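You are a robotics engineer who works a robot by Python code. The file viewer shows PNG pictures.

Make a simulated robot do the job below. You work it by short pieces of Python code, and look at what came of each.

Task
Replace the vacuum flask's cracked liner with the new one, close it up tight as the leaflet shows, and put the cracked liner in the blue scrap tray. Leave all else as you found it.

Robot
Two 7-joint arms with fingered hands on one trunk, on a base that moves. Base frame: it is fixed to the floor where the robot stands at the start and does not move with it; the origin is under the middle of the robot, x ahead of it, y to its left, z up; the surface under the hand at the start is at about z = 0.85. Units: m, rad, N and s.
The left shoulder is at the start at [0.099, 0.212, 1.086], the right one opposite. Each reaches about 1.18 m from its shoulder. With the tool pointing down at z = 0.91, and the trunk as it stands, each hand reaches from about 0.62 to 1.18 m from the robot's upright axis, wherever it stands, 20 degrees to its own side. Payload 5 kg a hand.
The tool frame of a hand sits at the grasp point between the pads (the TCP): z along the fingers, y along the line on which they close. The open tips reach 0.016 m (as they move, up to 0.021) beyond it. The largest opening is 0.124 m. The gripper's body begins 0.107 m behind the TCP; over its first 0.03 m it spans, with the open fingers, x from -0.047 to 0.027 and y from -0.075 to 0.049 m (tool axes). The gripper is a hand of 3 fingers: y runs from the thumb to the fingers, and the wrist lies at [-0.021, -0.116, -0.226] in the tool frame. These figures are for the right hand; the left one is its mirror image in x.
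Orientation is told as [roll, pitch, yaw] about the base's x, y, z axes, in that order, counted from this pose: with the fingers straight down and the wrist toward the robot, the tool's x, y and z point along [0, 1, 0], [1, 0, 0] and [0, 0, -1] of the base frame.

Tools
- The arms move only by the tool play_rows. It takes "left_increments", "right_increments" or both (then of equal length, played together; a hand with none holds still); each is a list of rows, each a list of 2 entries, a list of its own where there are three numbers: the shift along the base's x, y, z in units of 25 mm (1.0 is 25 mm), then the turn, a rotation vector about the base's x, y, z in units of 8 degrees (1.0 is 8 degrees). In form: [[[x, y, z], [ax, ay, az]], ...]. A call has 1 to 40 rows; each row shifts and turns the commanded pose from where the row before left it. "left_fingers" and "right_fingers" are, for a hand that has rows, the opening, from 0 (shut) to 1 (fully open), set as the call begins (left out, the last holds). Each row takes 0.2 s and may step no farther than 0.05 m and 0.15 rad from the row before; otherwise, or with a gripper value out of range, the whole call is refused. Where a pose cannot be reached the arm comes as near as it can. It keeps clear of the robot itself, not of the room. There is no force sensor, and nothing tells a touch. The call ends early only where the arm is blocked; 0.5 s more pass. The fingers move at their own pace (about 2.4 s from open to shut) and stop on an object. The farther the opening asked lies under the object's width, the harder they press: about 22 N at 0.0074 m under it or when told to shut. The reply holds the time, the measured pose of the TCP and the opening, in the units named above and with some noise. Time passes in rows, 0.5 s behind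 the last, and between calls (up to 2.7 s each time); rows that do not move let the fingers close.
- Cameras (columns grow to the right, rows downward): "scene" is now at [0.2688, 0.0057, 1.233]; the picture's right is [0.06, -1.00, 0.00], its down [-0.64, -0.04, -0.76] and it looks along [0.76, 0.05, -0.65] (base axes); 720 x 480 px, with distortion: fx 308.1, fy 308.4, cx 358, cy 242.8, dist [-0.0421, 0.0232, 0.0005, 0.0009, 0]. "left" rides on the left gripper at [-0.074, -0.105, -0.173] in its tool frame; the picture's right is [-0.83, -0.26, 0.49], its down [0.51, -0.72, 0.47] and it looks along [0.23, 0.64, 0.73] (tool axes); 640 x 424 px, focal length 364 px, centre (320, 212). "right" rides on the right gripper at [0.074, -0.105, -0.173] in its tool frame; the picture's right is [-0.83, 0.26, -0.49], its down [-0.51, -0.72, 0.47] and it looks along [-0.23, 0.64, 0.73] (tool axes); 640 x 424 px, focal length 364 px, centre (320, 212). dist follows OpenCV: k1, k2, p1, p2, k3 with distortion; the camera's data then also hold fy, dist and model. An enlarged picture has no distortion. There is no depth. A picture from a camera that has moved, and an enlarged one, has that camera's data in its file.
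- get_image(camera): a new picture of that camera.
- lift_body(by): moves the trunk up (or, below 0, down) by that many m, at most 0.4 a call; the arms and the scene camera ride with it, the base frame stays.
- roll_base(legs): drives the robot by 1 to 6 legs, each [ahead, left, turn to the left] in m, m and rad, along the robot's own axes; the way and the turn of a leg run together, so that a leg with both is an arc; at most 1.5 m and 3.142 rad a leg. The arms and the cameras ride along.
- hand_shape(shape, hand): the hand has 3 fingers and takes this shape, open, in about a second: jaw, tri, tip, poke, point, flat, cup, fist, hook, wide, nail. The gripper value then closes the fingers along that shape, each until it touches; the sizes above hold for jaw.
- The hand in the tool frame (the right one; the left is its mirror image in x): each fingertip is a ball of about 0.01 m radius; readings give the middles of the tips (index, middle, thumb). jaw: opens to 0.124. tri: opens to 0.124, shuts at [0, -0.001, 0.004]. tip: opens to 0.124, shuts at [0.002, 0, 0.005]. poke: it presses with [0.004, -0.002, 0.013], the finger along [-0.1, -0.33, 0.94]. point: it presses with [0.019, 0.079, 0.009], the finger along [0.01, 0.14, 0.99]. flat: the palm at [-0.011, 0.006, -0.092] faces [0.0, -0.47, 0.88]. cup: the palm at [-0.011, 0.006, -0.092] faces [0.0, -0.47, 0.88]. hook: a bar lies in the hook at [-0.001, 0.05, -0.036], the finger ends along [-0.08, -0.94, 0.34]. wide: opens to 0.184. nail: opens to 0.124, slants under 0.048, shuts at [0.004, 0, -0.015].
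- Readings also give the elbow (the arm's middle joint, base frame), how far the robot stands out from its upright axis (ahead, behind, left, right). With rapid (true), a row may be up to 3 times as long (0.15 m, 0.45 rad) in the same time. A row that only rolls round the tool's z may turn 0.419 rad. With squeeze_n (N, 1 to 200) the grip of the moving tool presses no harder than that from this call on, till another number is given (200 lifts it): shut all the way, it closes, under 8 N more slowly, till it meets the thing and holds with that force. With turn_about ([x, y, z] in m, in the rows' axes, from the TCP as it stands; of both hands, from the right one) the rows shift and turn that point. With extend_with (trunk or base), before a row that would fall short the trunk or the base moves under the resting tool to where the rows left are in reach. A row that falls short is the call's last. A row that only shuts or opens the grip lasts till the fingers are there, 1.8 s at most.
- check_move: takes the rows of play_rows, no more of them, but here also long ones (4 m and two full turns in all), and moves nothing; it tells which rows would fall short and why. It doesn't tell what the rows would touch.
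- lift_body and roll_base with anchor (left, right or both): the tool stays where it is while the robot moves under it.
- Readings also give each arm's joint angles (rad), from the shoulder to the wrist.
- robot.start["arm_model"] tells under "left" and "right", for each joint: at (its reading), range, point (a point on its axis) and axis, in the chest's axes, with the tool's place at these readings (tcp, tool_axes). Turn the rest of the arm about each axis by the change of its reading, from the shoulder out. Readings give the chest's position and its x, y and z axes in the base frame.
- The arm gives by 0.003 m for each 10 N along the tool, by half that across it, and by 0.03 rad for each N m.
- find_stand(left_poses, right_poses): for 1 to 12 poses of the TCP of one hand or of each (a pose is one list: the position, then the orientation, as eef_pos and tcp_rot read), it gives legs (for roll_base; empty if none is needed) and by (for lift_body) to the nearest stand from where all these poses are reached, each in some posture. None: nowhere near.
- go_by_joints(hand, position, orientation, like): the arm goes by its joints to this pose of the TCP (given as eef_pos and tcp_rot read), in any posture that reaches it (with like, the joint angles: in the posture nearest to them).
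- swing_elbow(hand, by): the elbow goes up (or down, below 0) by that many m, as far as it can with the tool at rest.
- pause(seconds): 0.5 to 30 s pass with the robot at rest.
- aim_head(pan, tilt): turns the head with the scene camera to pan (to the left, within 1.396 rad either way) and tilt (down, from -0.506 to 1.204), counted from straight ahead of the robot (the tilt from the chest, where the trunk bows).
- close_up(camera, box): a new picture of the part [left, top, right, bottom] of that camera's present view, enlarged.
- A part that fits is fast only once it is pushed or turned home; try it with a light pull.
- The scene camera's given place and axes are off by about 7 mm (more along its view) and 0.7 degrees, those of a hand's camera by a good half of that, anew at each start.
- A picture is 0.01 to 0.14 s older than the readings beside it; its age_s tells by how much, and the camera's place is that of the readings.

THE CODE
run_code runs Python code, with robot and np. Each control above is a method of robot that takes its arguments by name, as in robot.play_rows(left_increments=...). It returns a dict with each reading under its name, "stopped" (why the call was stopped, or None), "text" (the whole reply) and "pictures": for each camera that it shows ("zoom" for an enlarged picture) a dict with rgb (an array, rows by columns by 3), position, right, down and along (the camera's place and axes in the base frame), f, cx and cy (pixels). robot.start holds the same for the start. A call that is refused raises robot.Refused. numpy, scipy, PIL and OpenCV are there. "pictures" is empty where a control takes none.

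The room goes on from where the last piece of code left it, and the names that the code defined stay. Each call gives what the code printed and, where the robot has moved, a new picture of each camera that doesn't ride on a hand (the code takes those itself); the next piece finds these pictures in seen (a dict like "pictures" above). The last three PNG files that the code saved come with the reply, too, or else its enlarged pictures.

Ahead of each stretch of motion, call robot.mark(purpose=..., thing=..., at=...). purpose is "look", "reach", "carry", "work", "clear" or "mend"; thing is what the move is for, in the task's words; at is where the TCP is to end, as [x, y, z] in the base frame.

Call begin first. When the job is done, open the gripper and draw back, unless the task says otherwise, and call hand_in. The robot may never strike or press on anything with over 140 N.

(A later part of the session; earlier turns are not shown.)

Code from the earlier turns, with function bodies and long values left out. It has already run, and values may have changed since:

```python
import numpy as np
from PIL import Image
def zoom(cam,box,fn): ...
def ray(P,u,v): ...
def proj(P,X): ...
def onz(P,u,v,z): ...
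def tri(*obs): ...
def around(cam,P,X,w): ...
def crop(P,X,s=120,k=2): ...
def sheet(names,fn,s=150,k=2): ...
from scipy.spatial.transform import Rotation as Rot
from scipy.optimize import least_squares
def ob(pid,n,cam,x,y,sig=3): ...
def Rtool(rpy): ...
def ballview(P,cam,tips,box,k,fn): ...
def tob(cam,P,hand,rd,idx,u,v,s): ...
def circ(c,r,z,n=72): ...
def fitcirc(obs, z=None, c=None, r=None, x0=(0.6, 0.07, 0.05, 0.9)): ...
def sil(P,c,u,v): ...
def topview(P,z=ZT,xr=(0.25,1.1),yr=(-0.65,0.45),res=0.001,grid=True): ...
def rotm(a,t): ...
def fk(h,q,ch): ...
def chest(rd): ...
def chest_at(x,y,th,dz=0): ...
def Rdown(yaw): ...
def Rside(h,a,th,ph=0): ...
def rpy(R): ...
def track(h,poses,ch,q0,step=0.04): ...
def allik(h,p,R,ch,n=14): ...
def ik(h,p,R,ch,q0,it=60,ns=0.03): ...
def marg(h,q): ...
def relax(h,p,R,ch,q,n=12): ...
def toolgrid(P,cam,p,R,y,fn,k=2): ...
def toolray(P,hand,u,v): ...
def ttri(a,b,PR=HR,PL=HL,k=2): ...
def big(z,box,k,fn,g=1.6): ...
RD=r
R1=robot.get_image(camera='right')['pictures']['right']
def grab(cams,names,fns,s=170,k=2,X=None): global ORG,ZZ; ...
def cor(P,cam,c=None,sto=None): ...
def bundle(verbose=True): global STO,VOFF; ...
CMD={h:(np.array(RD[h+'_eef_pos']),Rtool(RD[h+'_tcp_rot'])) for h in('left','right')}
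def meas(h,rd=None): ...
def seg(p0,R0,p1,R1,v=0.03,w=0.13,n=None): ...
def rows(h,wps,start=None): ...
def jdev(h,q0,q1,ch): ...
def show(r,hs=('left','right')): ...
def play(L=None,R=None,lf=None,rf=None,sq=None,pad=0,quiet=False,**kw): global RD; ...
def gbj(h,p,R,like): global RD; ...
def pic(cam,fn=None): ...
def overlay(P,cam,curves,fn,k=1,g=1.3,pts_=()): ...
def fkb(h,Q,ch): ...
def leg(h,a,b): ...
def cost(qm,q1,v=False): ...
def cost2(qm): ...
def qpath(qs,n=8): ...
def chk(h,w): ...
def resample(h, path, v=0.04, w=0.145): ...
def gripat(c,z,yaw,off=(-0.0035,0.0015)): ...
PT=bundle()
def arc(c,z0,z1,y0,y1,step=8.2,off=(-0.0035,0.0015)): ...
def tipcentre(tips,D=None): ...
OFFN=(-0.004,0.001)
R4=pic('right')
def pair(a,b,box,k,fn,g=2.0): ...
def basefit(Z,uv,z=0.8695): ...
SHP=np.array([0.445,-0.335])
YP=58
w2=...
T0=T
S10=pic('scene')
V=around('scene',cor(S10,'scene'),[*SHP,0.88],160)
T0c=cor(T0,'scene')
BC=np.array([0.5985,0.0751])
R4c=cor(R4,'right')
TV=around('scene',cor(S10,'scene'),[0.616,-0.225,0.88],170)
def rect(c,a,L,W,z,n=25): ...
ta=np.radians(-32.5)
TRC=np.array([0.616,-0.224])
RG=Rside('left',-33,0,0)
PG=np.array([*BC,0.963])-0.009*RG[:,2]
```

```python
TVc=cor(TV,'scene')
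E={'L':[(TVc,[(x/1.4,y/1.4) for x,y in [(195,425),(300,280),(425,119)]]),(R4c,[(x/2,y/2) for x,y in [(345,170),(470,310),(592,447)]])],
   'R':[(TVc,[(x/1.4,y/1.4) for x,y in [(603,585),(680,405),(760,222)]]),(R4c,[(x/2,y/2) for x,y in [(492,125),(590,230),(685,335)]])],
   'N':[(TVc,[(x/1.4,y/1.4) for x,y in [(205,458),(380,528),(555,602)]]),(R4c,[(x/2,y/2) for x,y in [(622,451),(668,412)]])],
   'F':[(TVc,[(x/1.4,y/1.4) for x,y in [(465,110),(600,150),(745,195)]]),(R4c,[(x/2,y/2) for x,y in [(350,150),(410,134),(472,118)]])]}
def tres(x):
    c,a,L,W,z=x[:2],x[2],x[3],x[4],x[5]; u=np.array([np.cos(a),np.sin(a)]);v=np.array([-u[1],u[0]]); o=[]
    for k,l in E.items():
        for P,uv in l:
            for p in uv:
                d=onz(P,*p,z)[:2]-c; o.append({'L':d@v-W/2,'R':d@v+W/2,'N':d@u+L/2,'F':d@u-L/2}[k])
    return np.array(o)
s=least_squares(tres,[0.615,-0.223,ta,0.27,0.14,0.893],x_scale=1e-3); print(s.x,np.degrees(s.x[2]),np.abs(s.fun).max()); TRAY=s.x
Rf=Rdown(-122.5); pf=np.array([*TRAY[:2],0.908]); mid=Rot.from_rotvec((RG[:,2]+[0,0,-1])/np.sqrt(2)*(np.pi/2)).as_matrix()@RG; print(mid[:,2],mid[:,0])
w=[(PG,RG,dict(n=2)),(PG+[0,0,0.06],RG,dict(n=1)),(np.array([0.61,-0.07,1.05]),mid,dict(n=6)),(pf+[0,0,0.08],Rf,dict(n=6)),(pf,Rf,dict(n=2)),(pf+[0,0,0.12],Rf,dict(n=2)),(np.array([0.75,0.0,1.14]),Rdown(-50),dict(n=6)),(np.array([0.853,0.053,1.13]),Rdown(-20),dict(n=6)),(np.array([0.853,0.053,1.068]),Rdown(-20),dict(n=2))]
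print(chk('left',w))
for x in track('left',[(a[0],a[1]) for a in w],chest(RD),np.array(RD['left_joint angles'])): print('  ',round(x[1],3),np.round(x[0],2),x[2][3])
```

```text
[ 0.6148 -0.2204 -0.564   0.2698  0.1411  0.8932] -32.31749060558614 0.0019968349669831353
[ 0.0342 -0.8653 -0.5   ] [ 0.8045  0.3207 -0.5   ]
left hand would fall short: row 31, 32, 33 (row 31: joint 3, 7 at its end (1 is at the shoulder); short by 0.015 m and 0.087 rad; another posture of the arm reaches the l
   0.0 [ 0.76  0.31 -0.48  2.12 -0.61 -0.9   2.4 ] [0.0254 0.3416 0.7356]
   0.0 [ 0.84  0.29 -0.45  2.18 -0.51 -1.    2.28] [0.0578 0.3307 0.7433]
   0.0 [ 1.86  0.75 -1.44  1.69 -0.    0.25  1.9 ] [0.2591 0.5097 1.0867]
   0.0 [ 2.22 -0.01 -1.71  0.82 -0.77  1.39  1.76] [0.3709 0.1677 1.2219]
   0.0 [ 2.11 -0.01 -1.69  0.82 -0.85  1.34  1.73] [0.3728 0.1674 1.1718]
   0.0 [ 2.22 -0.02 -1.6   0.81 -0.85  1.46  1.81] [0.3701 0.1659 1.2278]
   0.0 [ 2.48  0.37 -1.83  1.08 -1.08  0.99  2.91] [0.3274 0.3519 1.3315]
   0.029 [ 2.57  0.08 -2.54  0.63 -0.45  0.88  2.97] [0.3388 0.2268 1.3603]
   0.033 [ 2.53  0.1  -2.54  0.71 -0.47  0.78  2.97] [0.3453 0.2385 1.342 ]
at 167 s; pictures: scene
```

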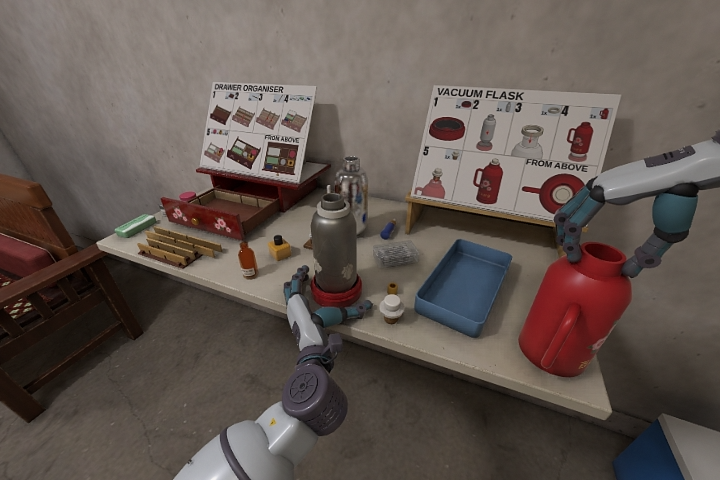

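```python
p0,R0_=CMD['right']; YR=45; RC=np.array([0.5985,0.0738])
robot.mark(purpose='clear',thing='shell of the vacuum flask',at=[float(x) for x in p0+[0,0,0.07]])
play(R=[(p0+[0,0,0.003],R0_,dict(n=2)),(p0+[0,0,0.003],R0_,dict(n=1))],rf=0.68,quiet=True)
pr,Rr=gripat(RC,1.115,YR,OFFN)
robot.mark(purpose='reach',thing='seal ring and cracked liner',at=[float(x) for x in gripat(RC,1.063,YR,OFFN)[0]])
wR=[(p0+[0,0,0.05],R0_,dict(v=0.025)),(np.array([0.48,-0.24,1.15]),Rdown(54),dict(v=0.04)),(np.array([0.575,0.02,1.15]),Rdown(47),dict(v=0.045)),(pr,Rr,dict(v=0.025))]
RG=Rside('left',-32.3,0,0); PG=np.array([*BC,0.965])-0.009*RG[:,2]
wL=[(CMD['left'][0]+[0,0,0.02],CMD['left'][1],dict(n=2)),(PG,RG,dict(n=7))]
print(robot.check_move(left_increments=rows('left',wL)+[[[0,0,0],[0,0,0]]]*(len(rows('right',wR))-9),right_increments=rows('right',wR))['text'][:200])
play(L=wL,R=wR,rf=0.72)
R6=pic('right'); K=around('right',cor(R6,'right'),[*RC,1.065],180); overlay(K,'right',[circ(RC,0.031,1.0645),circ(BC,0.0175,1.079)],'a.png',k=1.4); Kring=K
L7=pic('left','b.png')
```

```text
every row is in reach
left fingertips at the last pose, as now bent (base frame): [[0.632, 0.152, 0.973], [0.634, 0.151, 0.949], [0.542, 0.012, 0.965]]
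right fingertips at the last pose, as now bent (
left pos [0.5916 0.0806 0.965 ] d(mm) [0.7 0.7 0. ] drot(deg) [-0.   0.2 -0.1] open 0.1486 q [0.843, 0.414, -0.586, 2.121, -0.628, -1.0, 2.531] tips [[-0.0077, 0.0826, -0.0033], [0.0161, 0.083, -0.0021], [0.0001, -0.0844, -0.0049]]
right pos [0.5982 0.0752 1.1133] d(mm) [ 3.2 -0.7 -1.7] drot(deg) [-0.  -0.1  0.2] open 0.0898 q [2.452, 0.485, -1.684, 1.627, 1.621, -0.991, 0.407] tips [[0.009, 0.053, 0.0049], [-0.0163, 0.0539, 0.0049], [0.0003, -0.0559, 0.0032]]
t 172.2 stopped None
at 172 s; pictures: scene, a.png, b.png
```

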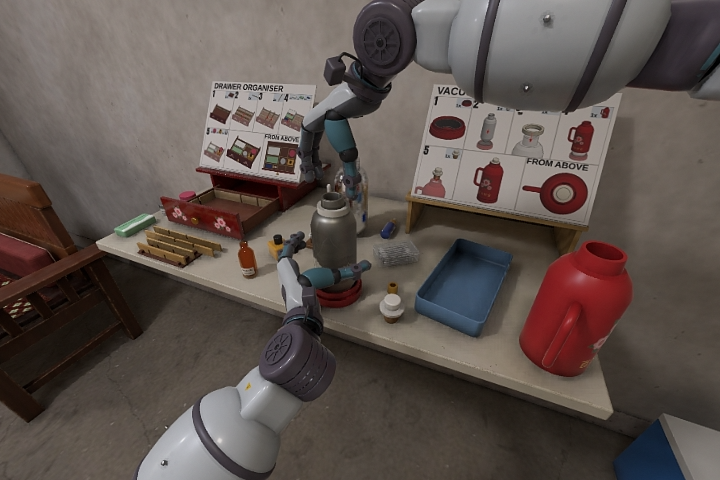

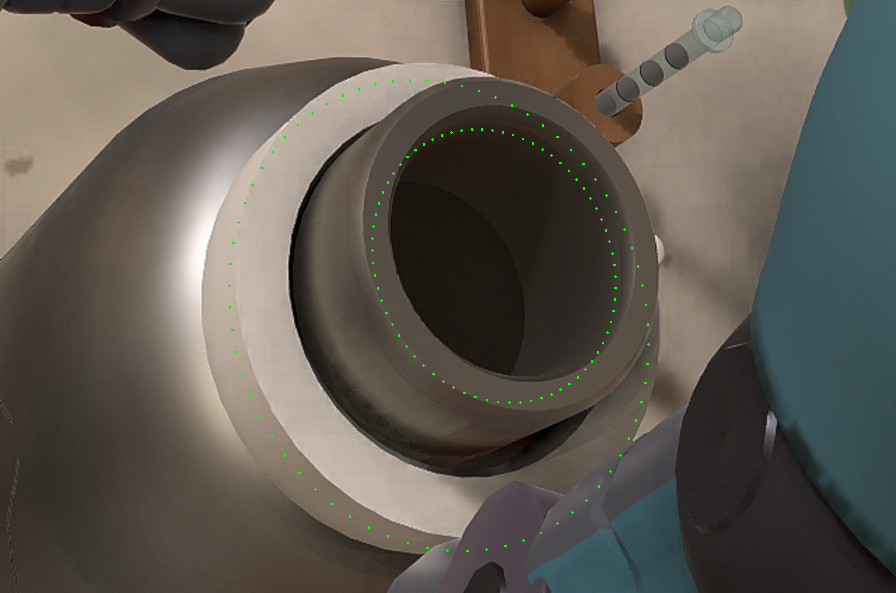

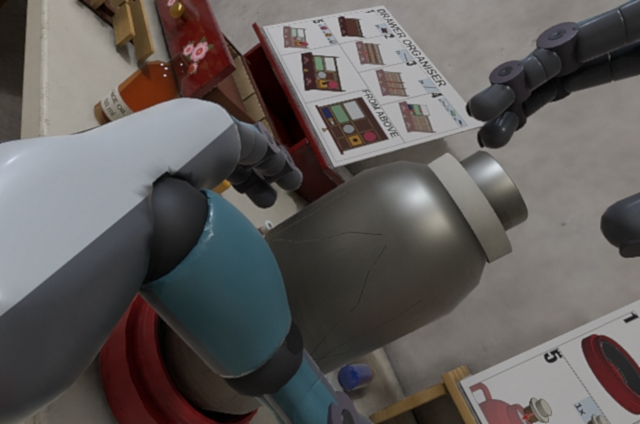

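```python
KL=around('left',cor(L7,'left'),[*RC,1.062],190); Image.fromarray(KL['rgb']).save('a.png')
Kc=cor(Kring,'right')
mouth=[(x/1.4,y/1.4) for x,y in [(389,215),(410,145),(450,113),(495,106),(560,125),(615,185),(636,265),(615,340),(575,373),(530,381),(460,355),(410,295)]]
rtop=[(x/1.4,y/1.4) for x,y in [(238,280),(250,190),(290,118),(350,74),(420,63),(260,390),(320,475),(400,528),(660,340),(640,425)]]
m_s=[(320,235),(340,219),(375,213),(410,219),(428,233),(410,251),(375,257),(340,251)]
print('mouth',fitcirc([(Kc,mouth),(T0c,m_s)],x0=(.6,.07,.017,1.08)))
print('ring',fitcirc([(Kc,rtop),(T0c,[(283,285),(300,308),(340,321),(380,324),(420,320),(460,303),(478,278)])],x0=(.6,.07,.03,1.065)))
print('ring inner',fitcirc([(Kc,[(x/1.4,y/1.4) for x,y in [(290,280),(303,190),(345,140),(310,370),(380,450),(470,477),(540,458),(585,415)]])],z=1.0655,x0=(.6,.07,.023,1.065)))
```

```text
mouth (array([0.6017, 0.0761]), np.float64(0.017405149721873046), np.float64(1.080416585174865), np.float64(0.002537768960343304))
ring (array([0.5998, 0.0743]), np.float64(0.03156658671604836), np.float64(1.0659627671841103), np.float64(0.0012717134282655765))
ring inner (array([0.5999, 0.0752]), np.float64(0.024388022519172593), 1.0655, np.float64(0.000427806315665101))
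at 172 s; pictures: a.png
```

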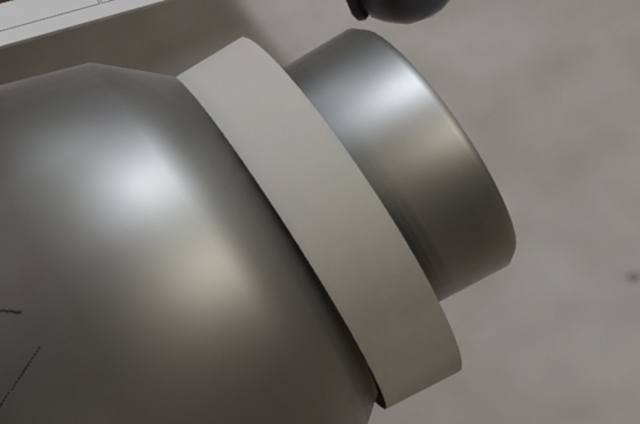

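```python
KLc=cor(KL,'left'); RC=np.array([0.5997,0.0746])
for n,p in dict(rt1=(246,37),rb1=(177,76),rt2=(462,368),rb2=(386,408),nt1=(358,29),nt2=(514,262),sh1=(90,63)).items(): print(n,sil(KLc,RC,*p))
pr,Rr=gripat(RC,1.064,YR,OFFN)
play(L=[(PG,RG)],R=[(pr+[0,0,0.012],Rr,dict(v=0.013)),(pr,Rr,dict(n=2))],lf=0.0,sq=14,pad=1)
```

```text
rt1 (0.03, 1.0668)
rb1 (0.0303, 1.0545)
rt2 (-0.032, 1.0667)
rb2 (-0.0321, 1.0541)
nt1 (0.0218, 1.0819)
nt2 (-0.0217, 1.0818)
sh1 (0.0397, 1.0437)
left pos [0.5917 0.0793 0.9661] d(mm) [ 0.8 -0.6  1.1] drot(deg) [0.1 0.1 0.1] open 0.0941 q [0.838, 0.41, -0.588, 2.121, -0.635, -0.998, 2.532] tips [[-0.0073, 0.0641, 0.0057], [0.0146, 0.0501, 0.0046], [0.0004, -0.0554, 0.0027]]
right pos [0.5974 0.0749 1.0616] d(mm) [ 1.2 -1.8 -2.4] drot(deg) [-0.  -0.1  0.2] open 0.0898 q [2.393, 0.496, -1.716, 1.665, 1.543, -0.939, 0.449] tips [[0.009, 0.053, 0.0049], [-0.0163, 0.0539, 0.0049], [0.0003, -0.0559, 0.0032]]
t 174.8 stopped None
at 175 s; pictures: scene
```

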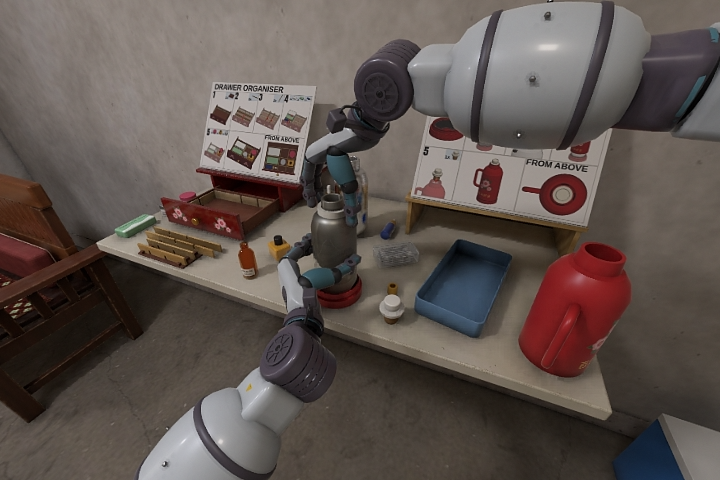

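```python
pr,Rr=gripat(RC,1.0655,YR,OFFN)
play(R=[(pr,Rr)],rf=0.0,sq=10,pad=4); show(RD,['left'])
S11=pic('scene'); V=around('scene',cor(S11,'scene'),[*RC,1.03],150); Image.fromarray(V['rgb']).save('a.png')
L8=pic('left'); V=around('left',cor(L8,'left'),[*RC,1.062],220); Image.fromarray(V['rgb']).save('b.png')
```

```text
right pos [0.597  0.0749 1.0621] d(mm) [ 0.8 -1.8 -3.4] drot(deg) [ 0.  -0.2  0.2] open 0.0655 q [2.395, 0.497, -1.714, 1.667, 1.545, -0.939, 0.449] tips [[0.0089, 0.0441, 0.0058], [-0.0152, 0.0418, 0.0041], [0.0002, -0.0419, 0.0039]]
t 176.3 stopped None
left pos [0.5914 0.0788 0.9662] d(mm) [ 0.5 -1.1  1.2] drot(deg) [ 0.2 -0.  -0.1] open 0.0878 q [0.838, 0.412, -0.588, 2.121, -0.635, -0.998, 2.532] tips [[-0.0082, 0.0554, 0.0068], [0.0168, 0.0522, 0.0046], [-0.0017, -0.0475, 0.0043]]
t 176.3 stopped None
at 177 s; pictures: scene, a.png, b.png
```

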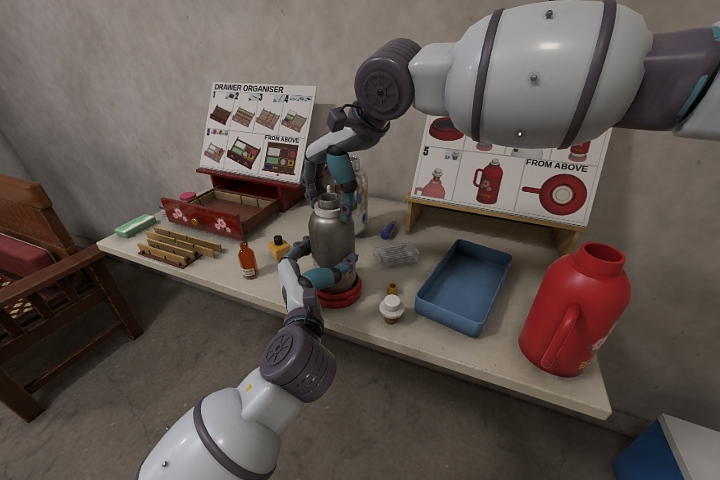

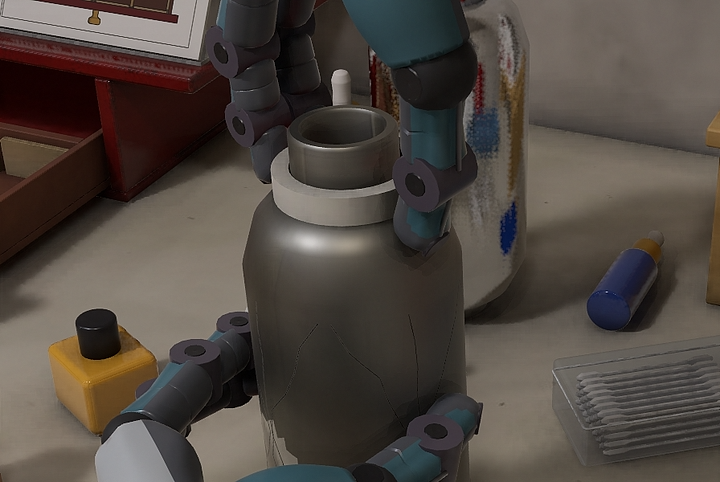

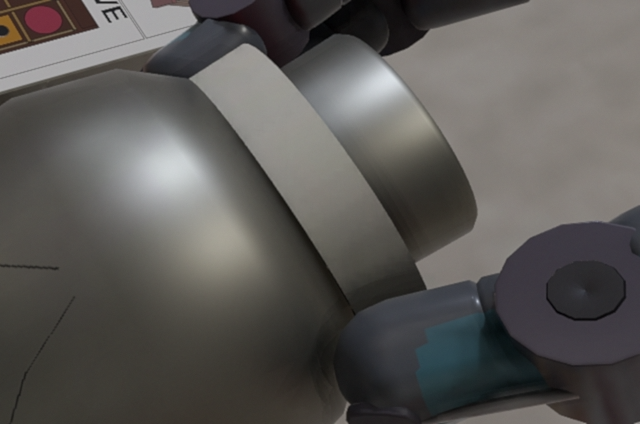

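```python
play(R=[(pr+[0,0,0.0035],Rr,dict(n=2))],rf=0.0,pad=2)
V0_=around('left',cor(L8,'left'),[*RC,1.07],220)
robot.mark(purpose='carry',thing='seal ring',at=[0.36,-0.50,1.22])
play(R=[(pr+[0,0,0.02],Rr,dict(n=3)),(pr+[0,0,0.045],Rr,dict(n=2))])
V1_=around('left',cor(L8,'left'),[*RC,1.085],220); Image.fromarray(np.concatenate([V0_['rgb'],V1_['rgb']],1)).save('a.png')
V=around('scene',cor(S11,'scene'),[*RC,1.08],120); Image.fromarray(V['rgb']).save('b.png'); Vring=V; RDring=RD
```

```text
right pos [0.5964 0.0745 1.0664] d(mm) [ 0.2 -2.2 -2.6] drot(deg) [-0.  -0.1  0.2] open 0.055 q [2.396, 0.497, -1.71, 1.667, 1.548, -0.946, 0.445] tips [[0.0084, 0.0413, 0.0044], [-0.0163, 0.0392, 0.0044], [0.0003, -0.0338, 0.0035]]
t 178.0 stopped None
right pos [0.5968 0.0742 1.1108] d(mm) [ 0.6 -2.5  0.3] drot(deg) [ 0.  -0.2  0.2] open 0.0546 q [2.44, 0.49, -1.677, 1.635, 1.609, -0.993, 0.412] tips [[0.0088, 0.0412, 0.0041], [-0.0163, 0.0392, 0.0044], [0.0004, -0.0349, 0.0037]]
t 179.5 stopped None
at 179 s; pictures: scene, a.png, b.png
```

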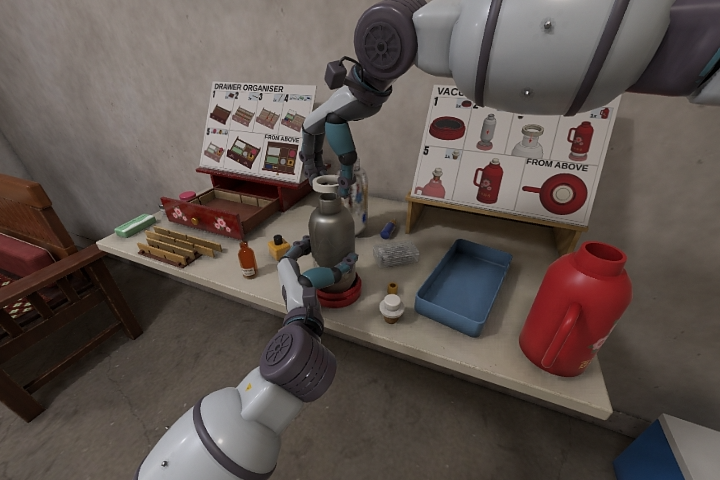

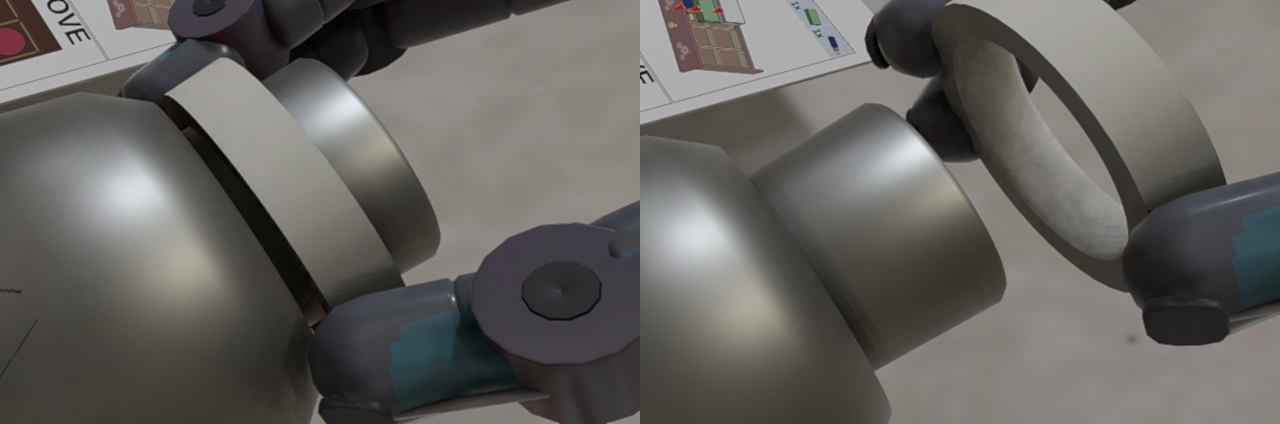

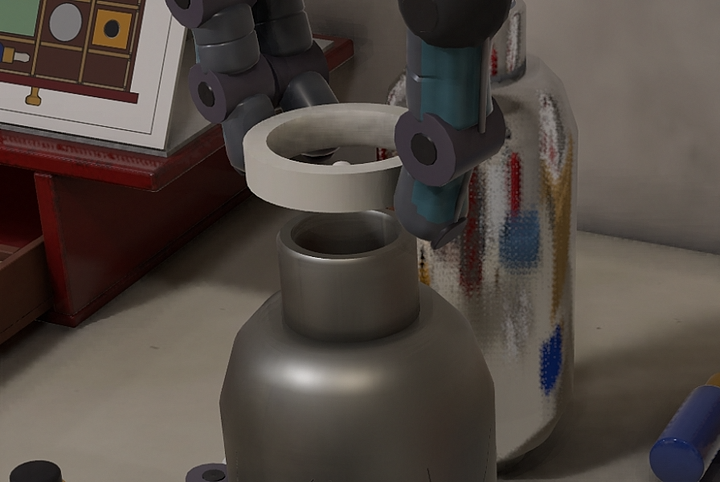

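```python
Vrc=cor(Vring,'scene'); V1c=cor(V1_,'left')
rf_=fitcirc([(Vrc,[(245,143),(265,162),(300,171),(340,174),(385,170),(265,119),(300,108),(345,103),(390,107)]),(V1c,[(1222-640,178),(1195-640,105),(1150-640,42),(1110-640,3)])],r=0.031,x0=(.6,.08,.031,1.11)); print('ring top',rf_)
rb_=fitcirc([(Vrc,[(247,183),(270,201),(305,210),(345,213),(390,208)]),(V1c,[(933-640,40),(960-640,3),(945-640,85),(985-640,175),(1050-640,250),(1110-640,288),(1030-640,35),(1090-640,110),(1135-640,190)])],r=0.031,x0=(.6,.08,.031,1.10)); print('ring bottom',rb_)
p,R=meas('right',RDring); RINGOFF=R.T@(np.array([*(rf_[0]+rb_[0])/2,(rf_[2]+rb_[2])/2])-p); print('ring in hand',RINGOFF)
WAIT=np.array([0.36,-0.50,1.22])
wR=[(CMD['right'][0]+[-0.01,-0.03,0.035],Rdown(42),dict(n=2)),(np.array([0.47,-0.27,1.21]),Rdown(20),dict(v=0.048)),(WAIT,Rdown(0),dict(v=0.045))]
wL=[(PG,RG,dict(n=4)),(PG+[0,0,0.02],RG,dict(n=4)),(PG+[0,0,0.075],RG,dict(n=5))]
robot.mark(purpose='carry',thing='seal ring aside, cracked liner to the blue scrap tray',at=[float(TRAY[0]),float(TRAY[1]),0.906])
play(L=wL,R=wR)
L9=pic('left','a.png')
```

```text
ring top (array([0.6007, 0.0781]), 0.031, np.float64(1.1143710937397302), np.float64(0.0030145807287193065))
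ring bottom (array([0.6027, 0.0786]), 0.031, np.float64(1.101824134907605), np.float64(0.005693840964900061))
ring in hand [-0.0005  0.0063  0.0027]
left pos [0.5896 0.0766 1.0396] d(mm) [-1.3 -3.3 -0.4] drot(deg) [ 0.1  0.1 -0.1] open 0.0879 q [0.939, 0.401, -0.574, 2.199, -0.51, -1.124, 2.412] tips [[-0.0082, 0.0554, 0.0068], [0.0159, 0.0527, 0.0044], [0.0013, -0.048, 0.0054]]
right pos [ 0.3592 -0.4973  1.2206] d(mm) [-0.8  2.7  0.6] drot(deg) [ 0.1  0.1 -0.1] open 0.0544 q [2.609, 1.578, -1.41, 2.058, 1.576, -1.576, 0.476] tips [[0.0093, 0.04, 0.0047], [-0.0163, 0.0392, 0.0044], [0.0001, -0.0348, 0.0042]]
t 183.8 stopped None
at 184 s; pictures: scene, a.png
```

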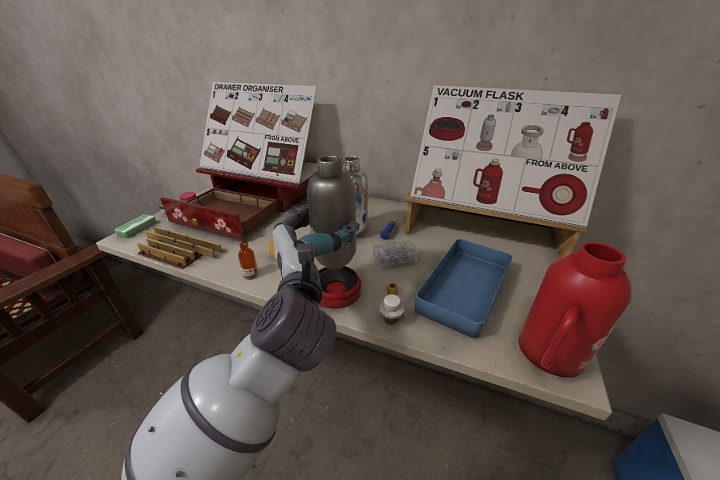

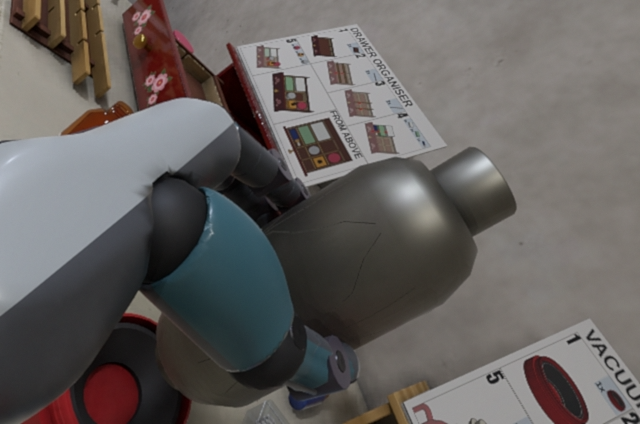

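```python
a_=np.degrees(TRAY[2]); RF=Rside('left',a_,90); PF=np.array([*TRAY[:2],0.906])-0.003*RF[:,1]
def tipping(da):
    return [(np.array([0.60,0.03,1.055]),Rside('left',a_+da*0.5,15),dict(v=0.03,w=0.11)),(np.array([0.615,-0.06,1.05]),Rside('left',a_+da,45),dict(v=0.03,w=0.11)),(np.array([0.617,-0.16,1.02]),Rside('left',a_+da*0.6,75),dict(v=0.03,w=0.11)),(PF+[0,0,0.07],RF,dict(v=0.025,w=0.11)),(PF+[0,0,0.035],RF,dict(v=0.015))]
def segdist(p,a,b):
    t=np.clip((p-a)@(b-a)/((b-a)@(b-a)),0,1); return np.linalg.norm(p-a-t*(b-a))
for da in (0,-12,-25):
    w=tipping(da); print(da,len(rows('left',w)),chk('left',w+[(PF,RF,dict(n=2))]))
    for x in track('left',[(a[0],a[1]) for a in w+[(PF,RF)]],chest(RD),np.array(RD['left_joint angles'])):
        P=x[2]; print('  ',round(x[1],3),np.round(x[0],2),'elbow',P[3],'wrist',P[5],'d',round(min(segdist(np.array([*c[:2],1.072]),P[3],P[5]) for c in circ(SHP,0.028,1.07,12)),3))
```

```text
0 20 every row is in reach
   0.0 [ 1.1   0.28 -0.61  2.18 -0.34 -1.44  2.12] elbow [0.1642 0.3252 0.7975] wrist [0.3493 0.0516 1.0928] d 0.371
   0.0 [ 1.36  0.02 -0.66  1.94 -0.25 -1.93  1.76] elbow [0.2616 0.1993 0.8689] wrist [ 0.4056 -0.0645  1.1944] d 0.274
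   0.062 [ 1.38 -0.37 -0.5   1.52 -0.6  -1.98  1.32] elbow [0.2398 0.0208 0.9042] wrist [ 0.4843 -0.1962  1.2033] d 0.168
   0.092 [ 2.2  -0.16 -1.64  1.09  1.16 -1.93  2.17] elbow [0.3593 0.0979 1.2142] wrist [ 0.5333 -0.3093  1.2016] d 0.145
   0.0 [ 2.2  -0.17 -1.72  1.09  1.2  -1.87  2.2 ] elbow [0.3593 0.096  1.2081] wrist [ 0.5333 -0.3093  1.1666] d 0.115
   0.0 [ 2.19 -0.18 -1.79  1.08  1.24 -1.81  2.23] elbow [0.3586 0.0917 1.2018] wrist [ 0.5333 -0.3093  1.1316] d 0.088
-12 20 every row is in reach
   0.0 [ 1.11  0.36 -0.6   2.19 -0.21 -1.35  2.11] elbow [0.1627 0.3588 0.8081] wrist [0.353  0.0777 1.0928] d 0.395
   0.0 [ 1.47  0.23 -0.77  1.98  0.11 -1.81  1.87] elbow [0.2848 0.297  0.912 ] wrist [ 0.4092 -0.0209  1.1944] d 0.313
   0.0 [ 2.07  0.1  -1.4   1.51  0.83 -1.94  2.18] elbow [0.3739 0.2246 1.1616] wrist [ 0.4824 -0.199   1.2323] d 0.196
   0.0 [ 2.19 -0.16 -1.62  1.09  1.14 -1.94  2.16] elbow [0.3598 0.0982 1.2091] wrist [ 0.5333 -0.3093  1.2016] d 0.145
   0.0 [ 2.18 -0.16 -1.7   1.09  1.18 -1.88  2.2 ] elbow [0.3598 0.0967 1.203 ] wrist [ 0.5333 -0.3093  1.1666] d 0.115
   0.0 [ 2.18 -0.17 -1.77  1.08  1.22 -1.82  2.23] elbow [0.3591 0.0928 1.1968] wrist [ 0.5333 -0.3093  1.1316] d 0.088
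-25 23 every row is in reach
   0.0 [ 1.12  0.43 -0.58  2.19 -0.06 -1.25  2.09] elbow [0.1591 0.3906 0.8198] wrist [0.3599 0.1053 1.0928] d 0.421
   0.0 [ 1.53  0.38 -0.82  1.99  0.36 -1.6   1.83] elbow [0.2854 0.3632 0.9445] wrist [0.4233 0.0244 1.1944] d 0.354
   0.0 [ 1.96  0.12 -1.26  1.56  0.68 -1.94  1.99] elbow [0.3696 0.2323 1.1134] wrist [ 0.4784 -0.1804  1.2323] d 0.207
   0.0 [ 2.19 -0.16 -1.62  1.09  1.14 -1.94  2.16] elbow [0.3598 0.0983 1.2081] wrist [ 0.5333 -0.3093  1.2016] d 0.145
   0.0 [ 2.18 -0.16 -1.69  1.09  1.17 -1.88  2.2 ] elbow [0.3598 0.0968 1.202 ] wrist [ 0.5333 -0.3093  1.1666] d 0.115
   0.0 [ 2.17 -0.17 -1.77  1.08  1.21 -1.82  2.23] elbow [0.3592 0.093  1.1958] wrist [ 0.5333 -0.3093  1.1316] d 0.088
at 184 s; pictures: scene
```

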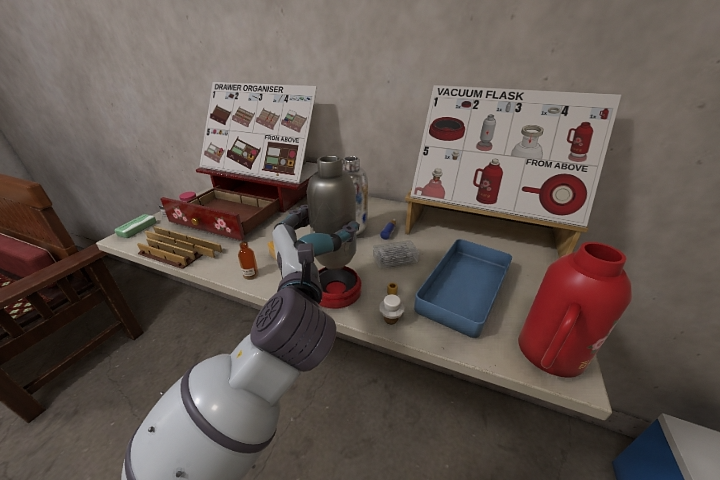

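```python
play(L=tipping(-25))
S12=pic('scene'); V=around('scene',cor(S12,'scene'),[0.6,-0.22,0.93],230); Image.fromarray(V['rgb']).save('a.png'); Vt=V
L10=pic('left','b.png'); R7=pic('right','c.png')
```

```text
left pos [ 0.6136 -0.2233  0.9415] d(mm) [ 0.4 -0.4  0.5] drot(deg) [0.1 0.3 0.1] open 0.0874 q [2.126, -0.164, -1.609, 1.08, 1.077, -1.936, 2.162] tips [[-0.0079, 0.055, 0.0066], [0.0144, 0.0528, 0.0051], [-0.0004, -0.0483, 0.0045]]
t 189.5 stopped None
at 190 s; pictures: scene, a.png, b.png, c.png
```

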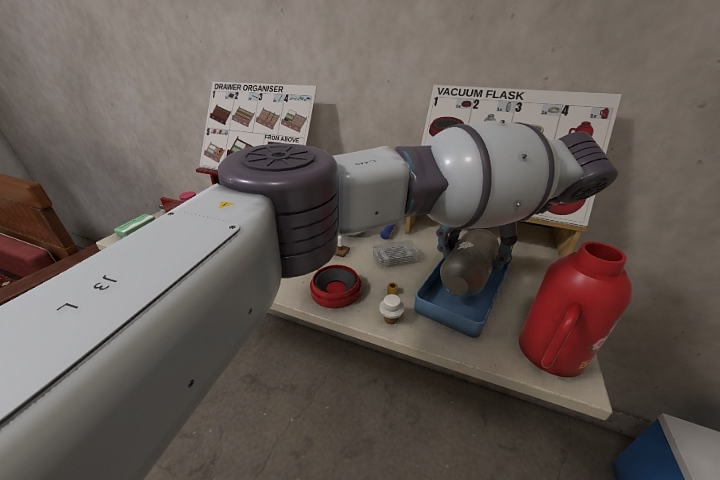

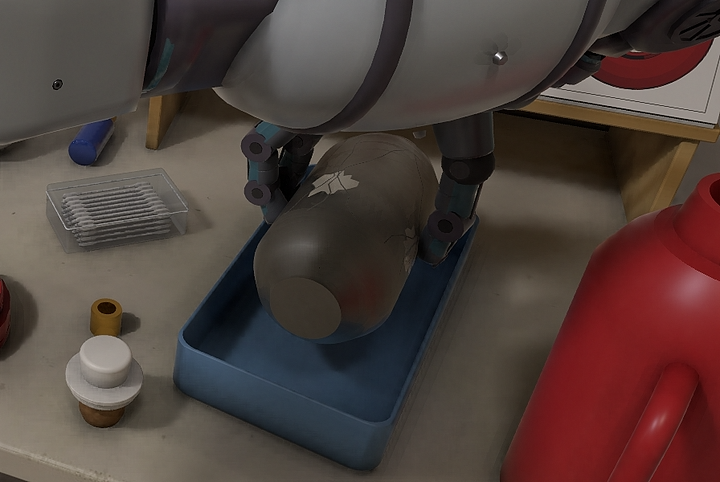

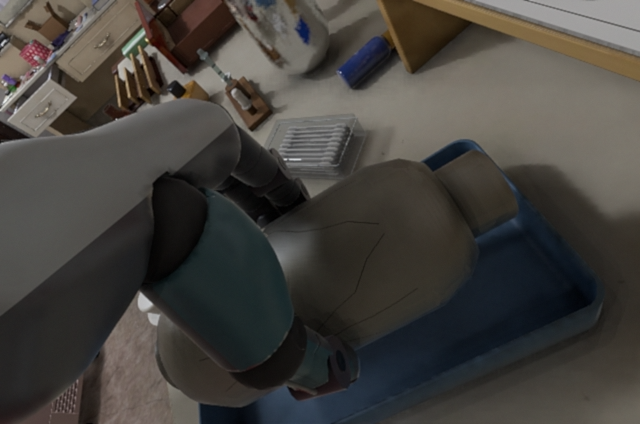

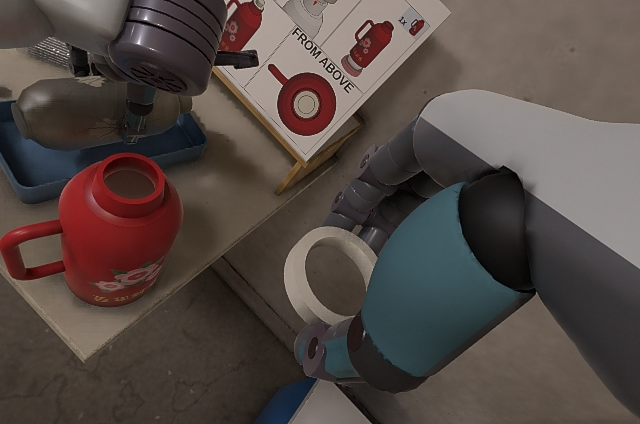

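```python
print('bottom centre',tri((cor(Vt,'scene'),306,308),(cor(R7,'right'),18,119)))
p,R=meas('left'); c0=p+R@[0.0,0.003,0.0085]
def ring3(c,ax,r,n=40):
    a=np.cross(ax,[0,0,1.]);a/=np.linalg.norm(a);b=np.cross(ax,a); return np.array([c+r*(a*np.cos(t)+b*np.sin(t)) for t in np.linspace(0,2*np.pi,n)])
ax=R[:,0]; cur=[ring3(c0+ax*0.113,ax,0.02),ring3(c0+ax*0.088,ax,0.046),ring3(c0-ax*0.055,ax,0.046),ring3(c0-ax*0.115,ax,0.022),rect(TRAY[:2],TRAY[2],TRAY[3],TRAY[4],TRAY[5])]
overlay(Vt,'scene',cur,'a.png',k=1.3,g=1.7); overlay(L10,'left',cur,'b.png',k=1.4,g=1.7)
K=zoom('right',[0,20,240,220],'c.png'); overlay(K,'right',cur,'c.png',k=1.4,g=1.3); print(c0,c0+ax*0.113)
```

```text
bottom centre (array([ 0.5233, -0.1653,  0.9388]), [0.002084391278172126, 0.002084391278172066])
[ 0.6152 -0.2207  0.933 ] [ 0.5196 -0.1605  0.9336]
at 190 s; pictures: a.png, b.png, c.png
```

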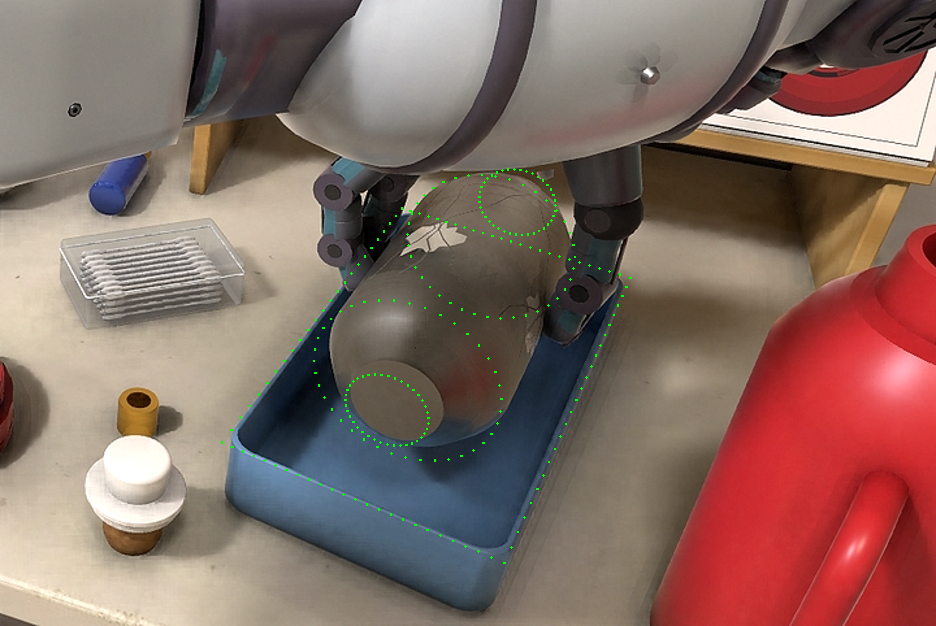

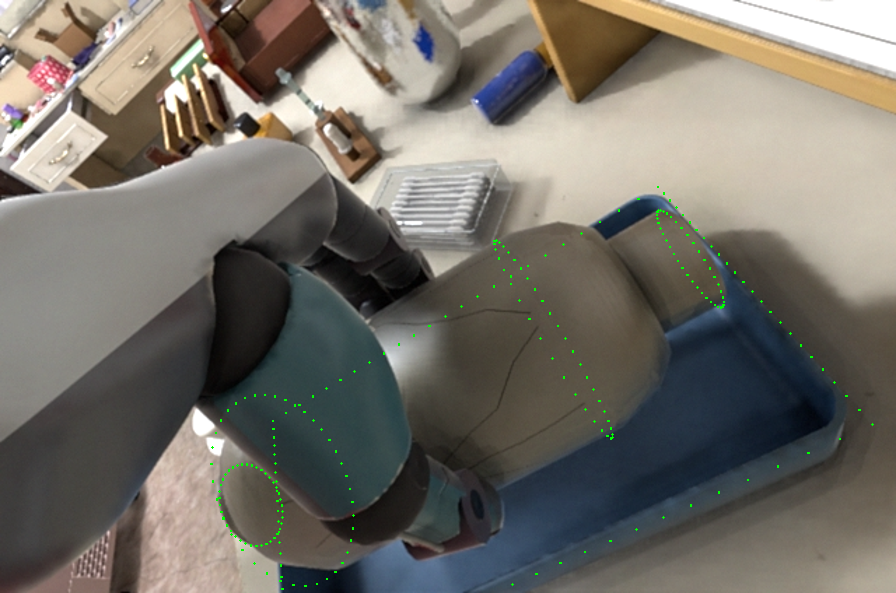

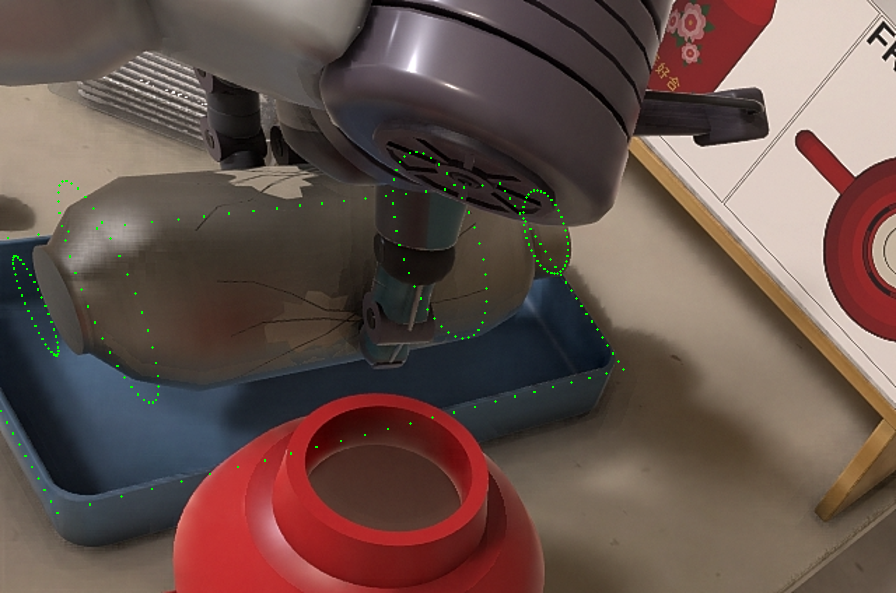

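```python
pp,RR,P,Ax=fk('left',np.array(RD['left_joint angles']),chest(RD)); print(P[5],Ax[5])
Kc=cor(K,'right'); o,d=ray(Kc,462/1.4,181/1.4)
s=np.linalg.lstsq(np.stack([d,-Ax[5]],1),P[5]-o,rcond=None)[0]; hub=P[5]+s[1]*Ax[5]; print('hub',s,hub,np.linalg.norm(o+s[0]*d-hub))
rad=0.052; sg=np.sign(s[1]); pts_h=np.concatenate([ring3(P[5]+Ax[5]*t,Ax[5],rad) for t in np.linspace(0,s[1],5)])
overlay(K,'right',[ring3(P[5]+Ax[5]*(s[1]-0.008*sg),Ax[5],rad)],'a.png',k=1.4)
sh=np.concatenate([circ(SHP,r_,z_) for r_,z_ in ((0.028,1.072),(0.031,1.05),(0.039,1.047),(0.057,1.014))])
for dz in (0,0.038): print(dz,np.min(np.linalg.norm((pts_h-[0,0,dz])[:,None]-sh[None],axis=2)))
print(fitcirc([(Kc,[(x/1.4,y/1.4) for x,y in [(307,450),(335,417),(385,406),(440,425),(474,478),(455,517),(405,532),(340,507)]])],z=1.0712,x0=(.44,-.33,.023,1.07)))
```

```text
[ 0.5358 -0.3101  1.1672] [-0.828  -0.2628 -0.4954]
hub [0.3574 0.0445] [ 0.499  -0.3217  1.1452] 0.0003180280103084181
0 0.06019645036231785
0.038 0.04481581143985727
(array([ 0.4504, -0.34  ]), np.float64(0.023030340457469434), 1.0712, np.float64(0.0014553829849890502))
at 190 s; pictures: a.png
```

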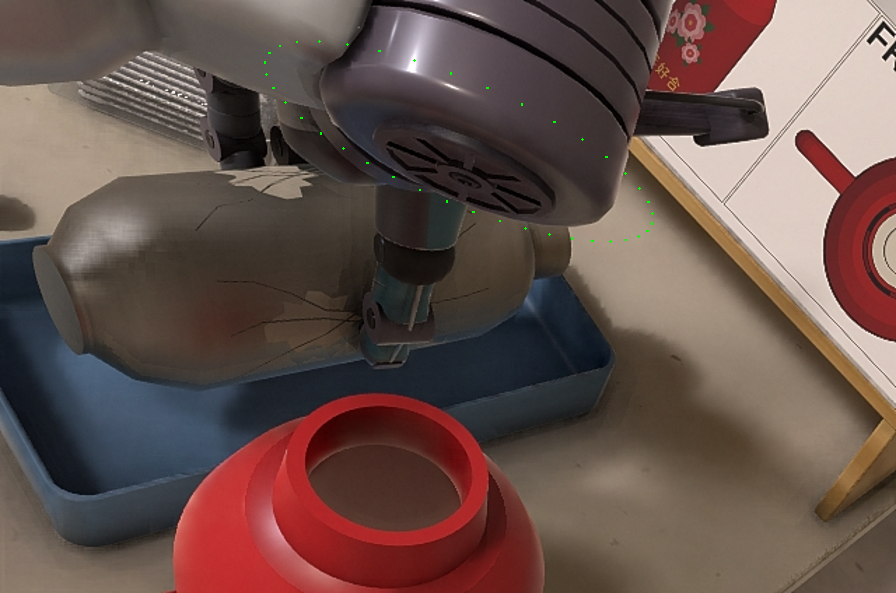

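```python
PF2=PF.copy(); PF2[2]=0.9035; PF2[:2]+=0.001*RF[:2,0]+0.002*RF[:2,1]
play(L=[(PF2+[0,0,0.008],RF,dict(v=0.009)),(PF2,RF,dict(n=3))])
V=around('scene',cor(S12,'scene'),[0.6,-0.22,0.91],200); big(V,(0,0,720,482),1.3,'a.png',1.7)
```

```text
left pos [ 0.6137 -0.2195  0.9092] d(mm) [0.3 1.2 5.7] drot(deg) [ 0.1  0.1 -0. ] open 0.0881 q [2.08, -0.159, -1.623, 1.087, 1.044, -1.913, 2.182] tips [[-0.0083, 0.0568, 0.0064], [0.0144, 0.0528, 0.0051], [-0.0004, -0.0483, 0.0045]]
t 191.3 stopped None
at 191 s; pictures: scene, a.png
```

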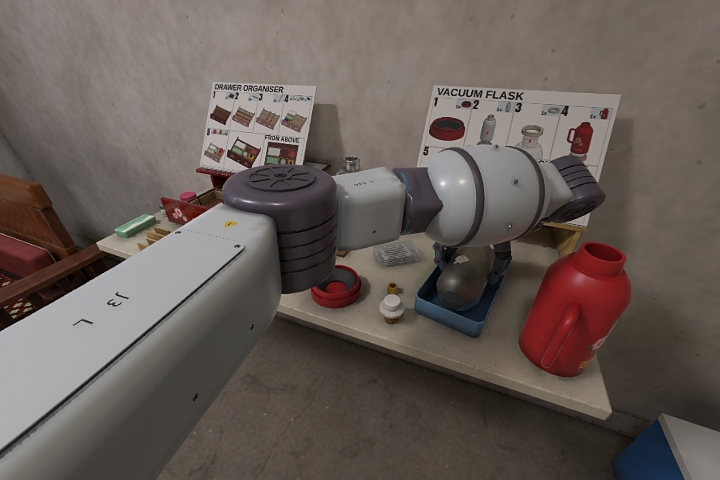

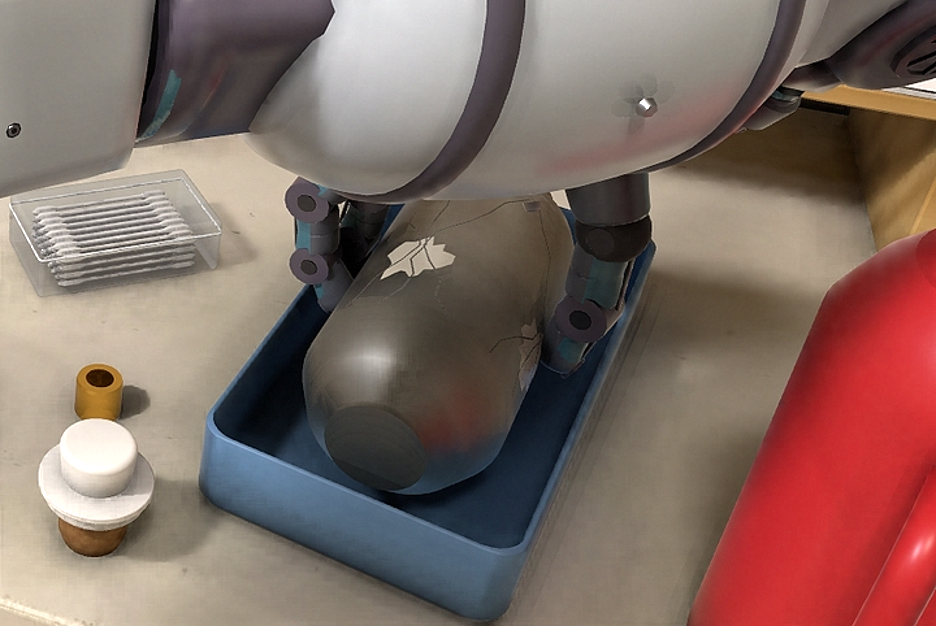

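```python
robot.mark(purpose='clear',thing='cracked liner',at=[float(x) for x in PF2+[0,0,0.12]])
play(L=[(PF2+[0,0,0.005],RF,dict(n=1)),(PF2+[0,0,0.005],RF,dict(n=3)),(PF2+[0,0,0.03],RF,dict(n=3)),(PF2+[0,0,0.085],RF,dict(n=2))],lf=0.57,quiet=True)
NL=PT['mouth'][:2].copy(); YN=-20; OFFL=(0.004,0.001)
pn,Rn=gripat(NL,1.115,YN,OFFL)
w=[(np.array([0.64,-0.17,1.06]),Rdown(40),dict(v=0.04)),(np.array([0.74,-0.04,1.13]),Rdown(5),dict(v=0.04)),(pn+[-0.02,-0.005,0.012],Rdown(YN+3),dict(v=0.04)),(pn,Rn,dict(v=0.015))]
t=chk('left',w+[(pn-[0,0,0.047],Rn)]); print(t)
robot.mark(purpose='reach',thing='new liner',at=[float(x) for x in pn-[0,0,0.047]])
if 'every' in t: play(L=w,lf=0.43)
L11=pic('left'); K=around('left',cor(L11,'left'),[*NL,1.07],150); overlay(K,'left',[circ(NL,0.0175,1.0755)],'a.png',k=1.4); Knew=K
S13=pic('scene'); V=around('scene',cor(S13,'scene'),[*NL,1.08],120); overlay(V,'scene',[circ(NL,0.0175,1.0755)],'b.png',k=1.3); Vnew=V
```

```text
every row is in reach
left pos [0.8497 0.05   1.1136] d(mm) [-0.8  0.6 -1.4] drot(deg) [-0.1 -0.   0.2] open 0.0823 q [2.244, 0.269, -1.407, 0.812, 1.393, -1.162, 0.213] tips [[-0.0081, 0.0493, 0.0061], [0.016, 0.049, 0.0049], [0.0001, -0.0502, 0.0048]]
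t 197.0 stopped None
at 197 s; pictures: scene, a.png, b.png
```

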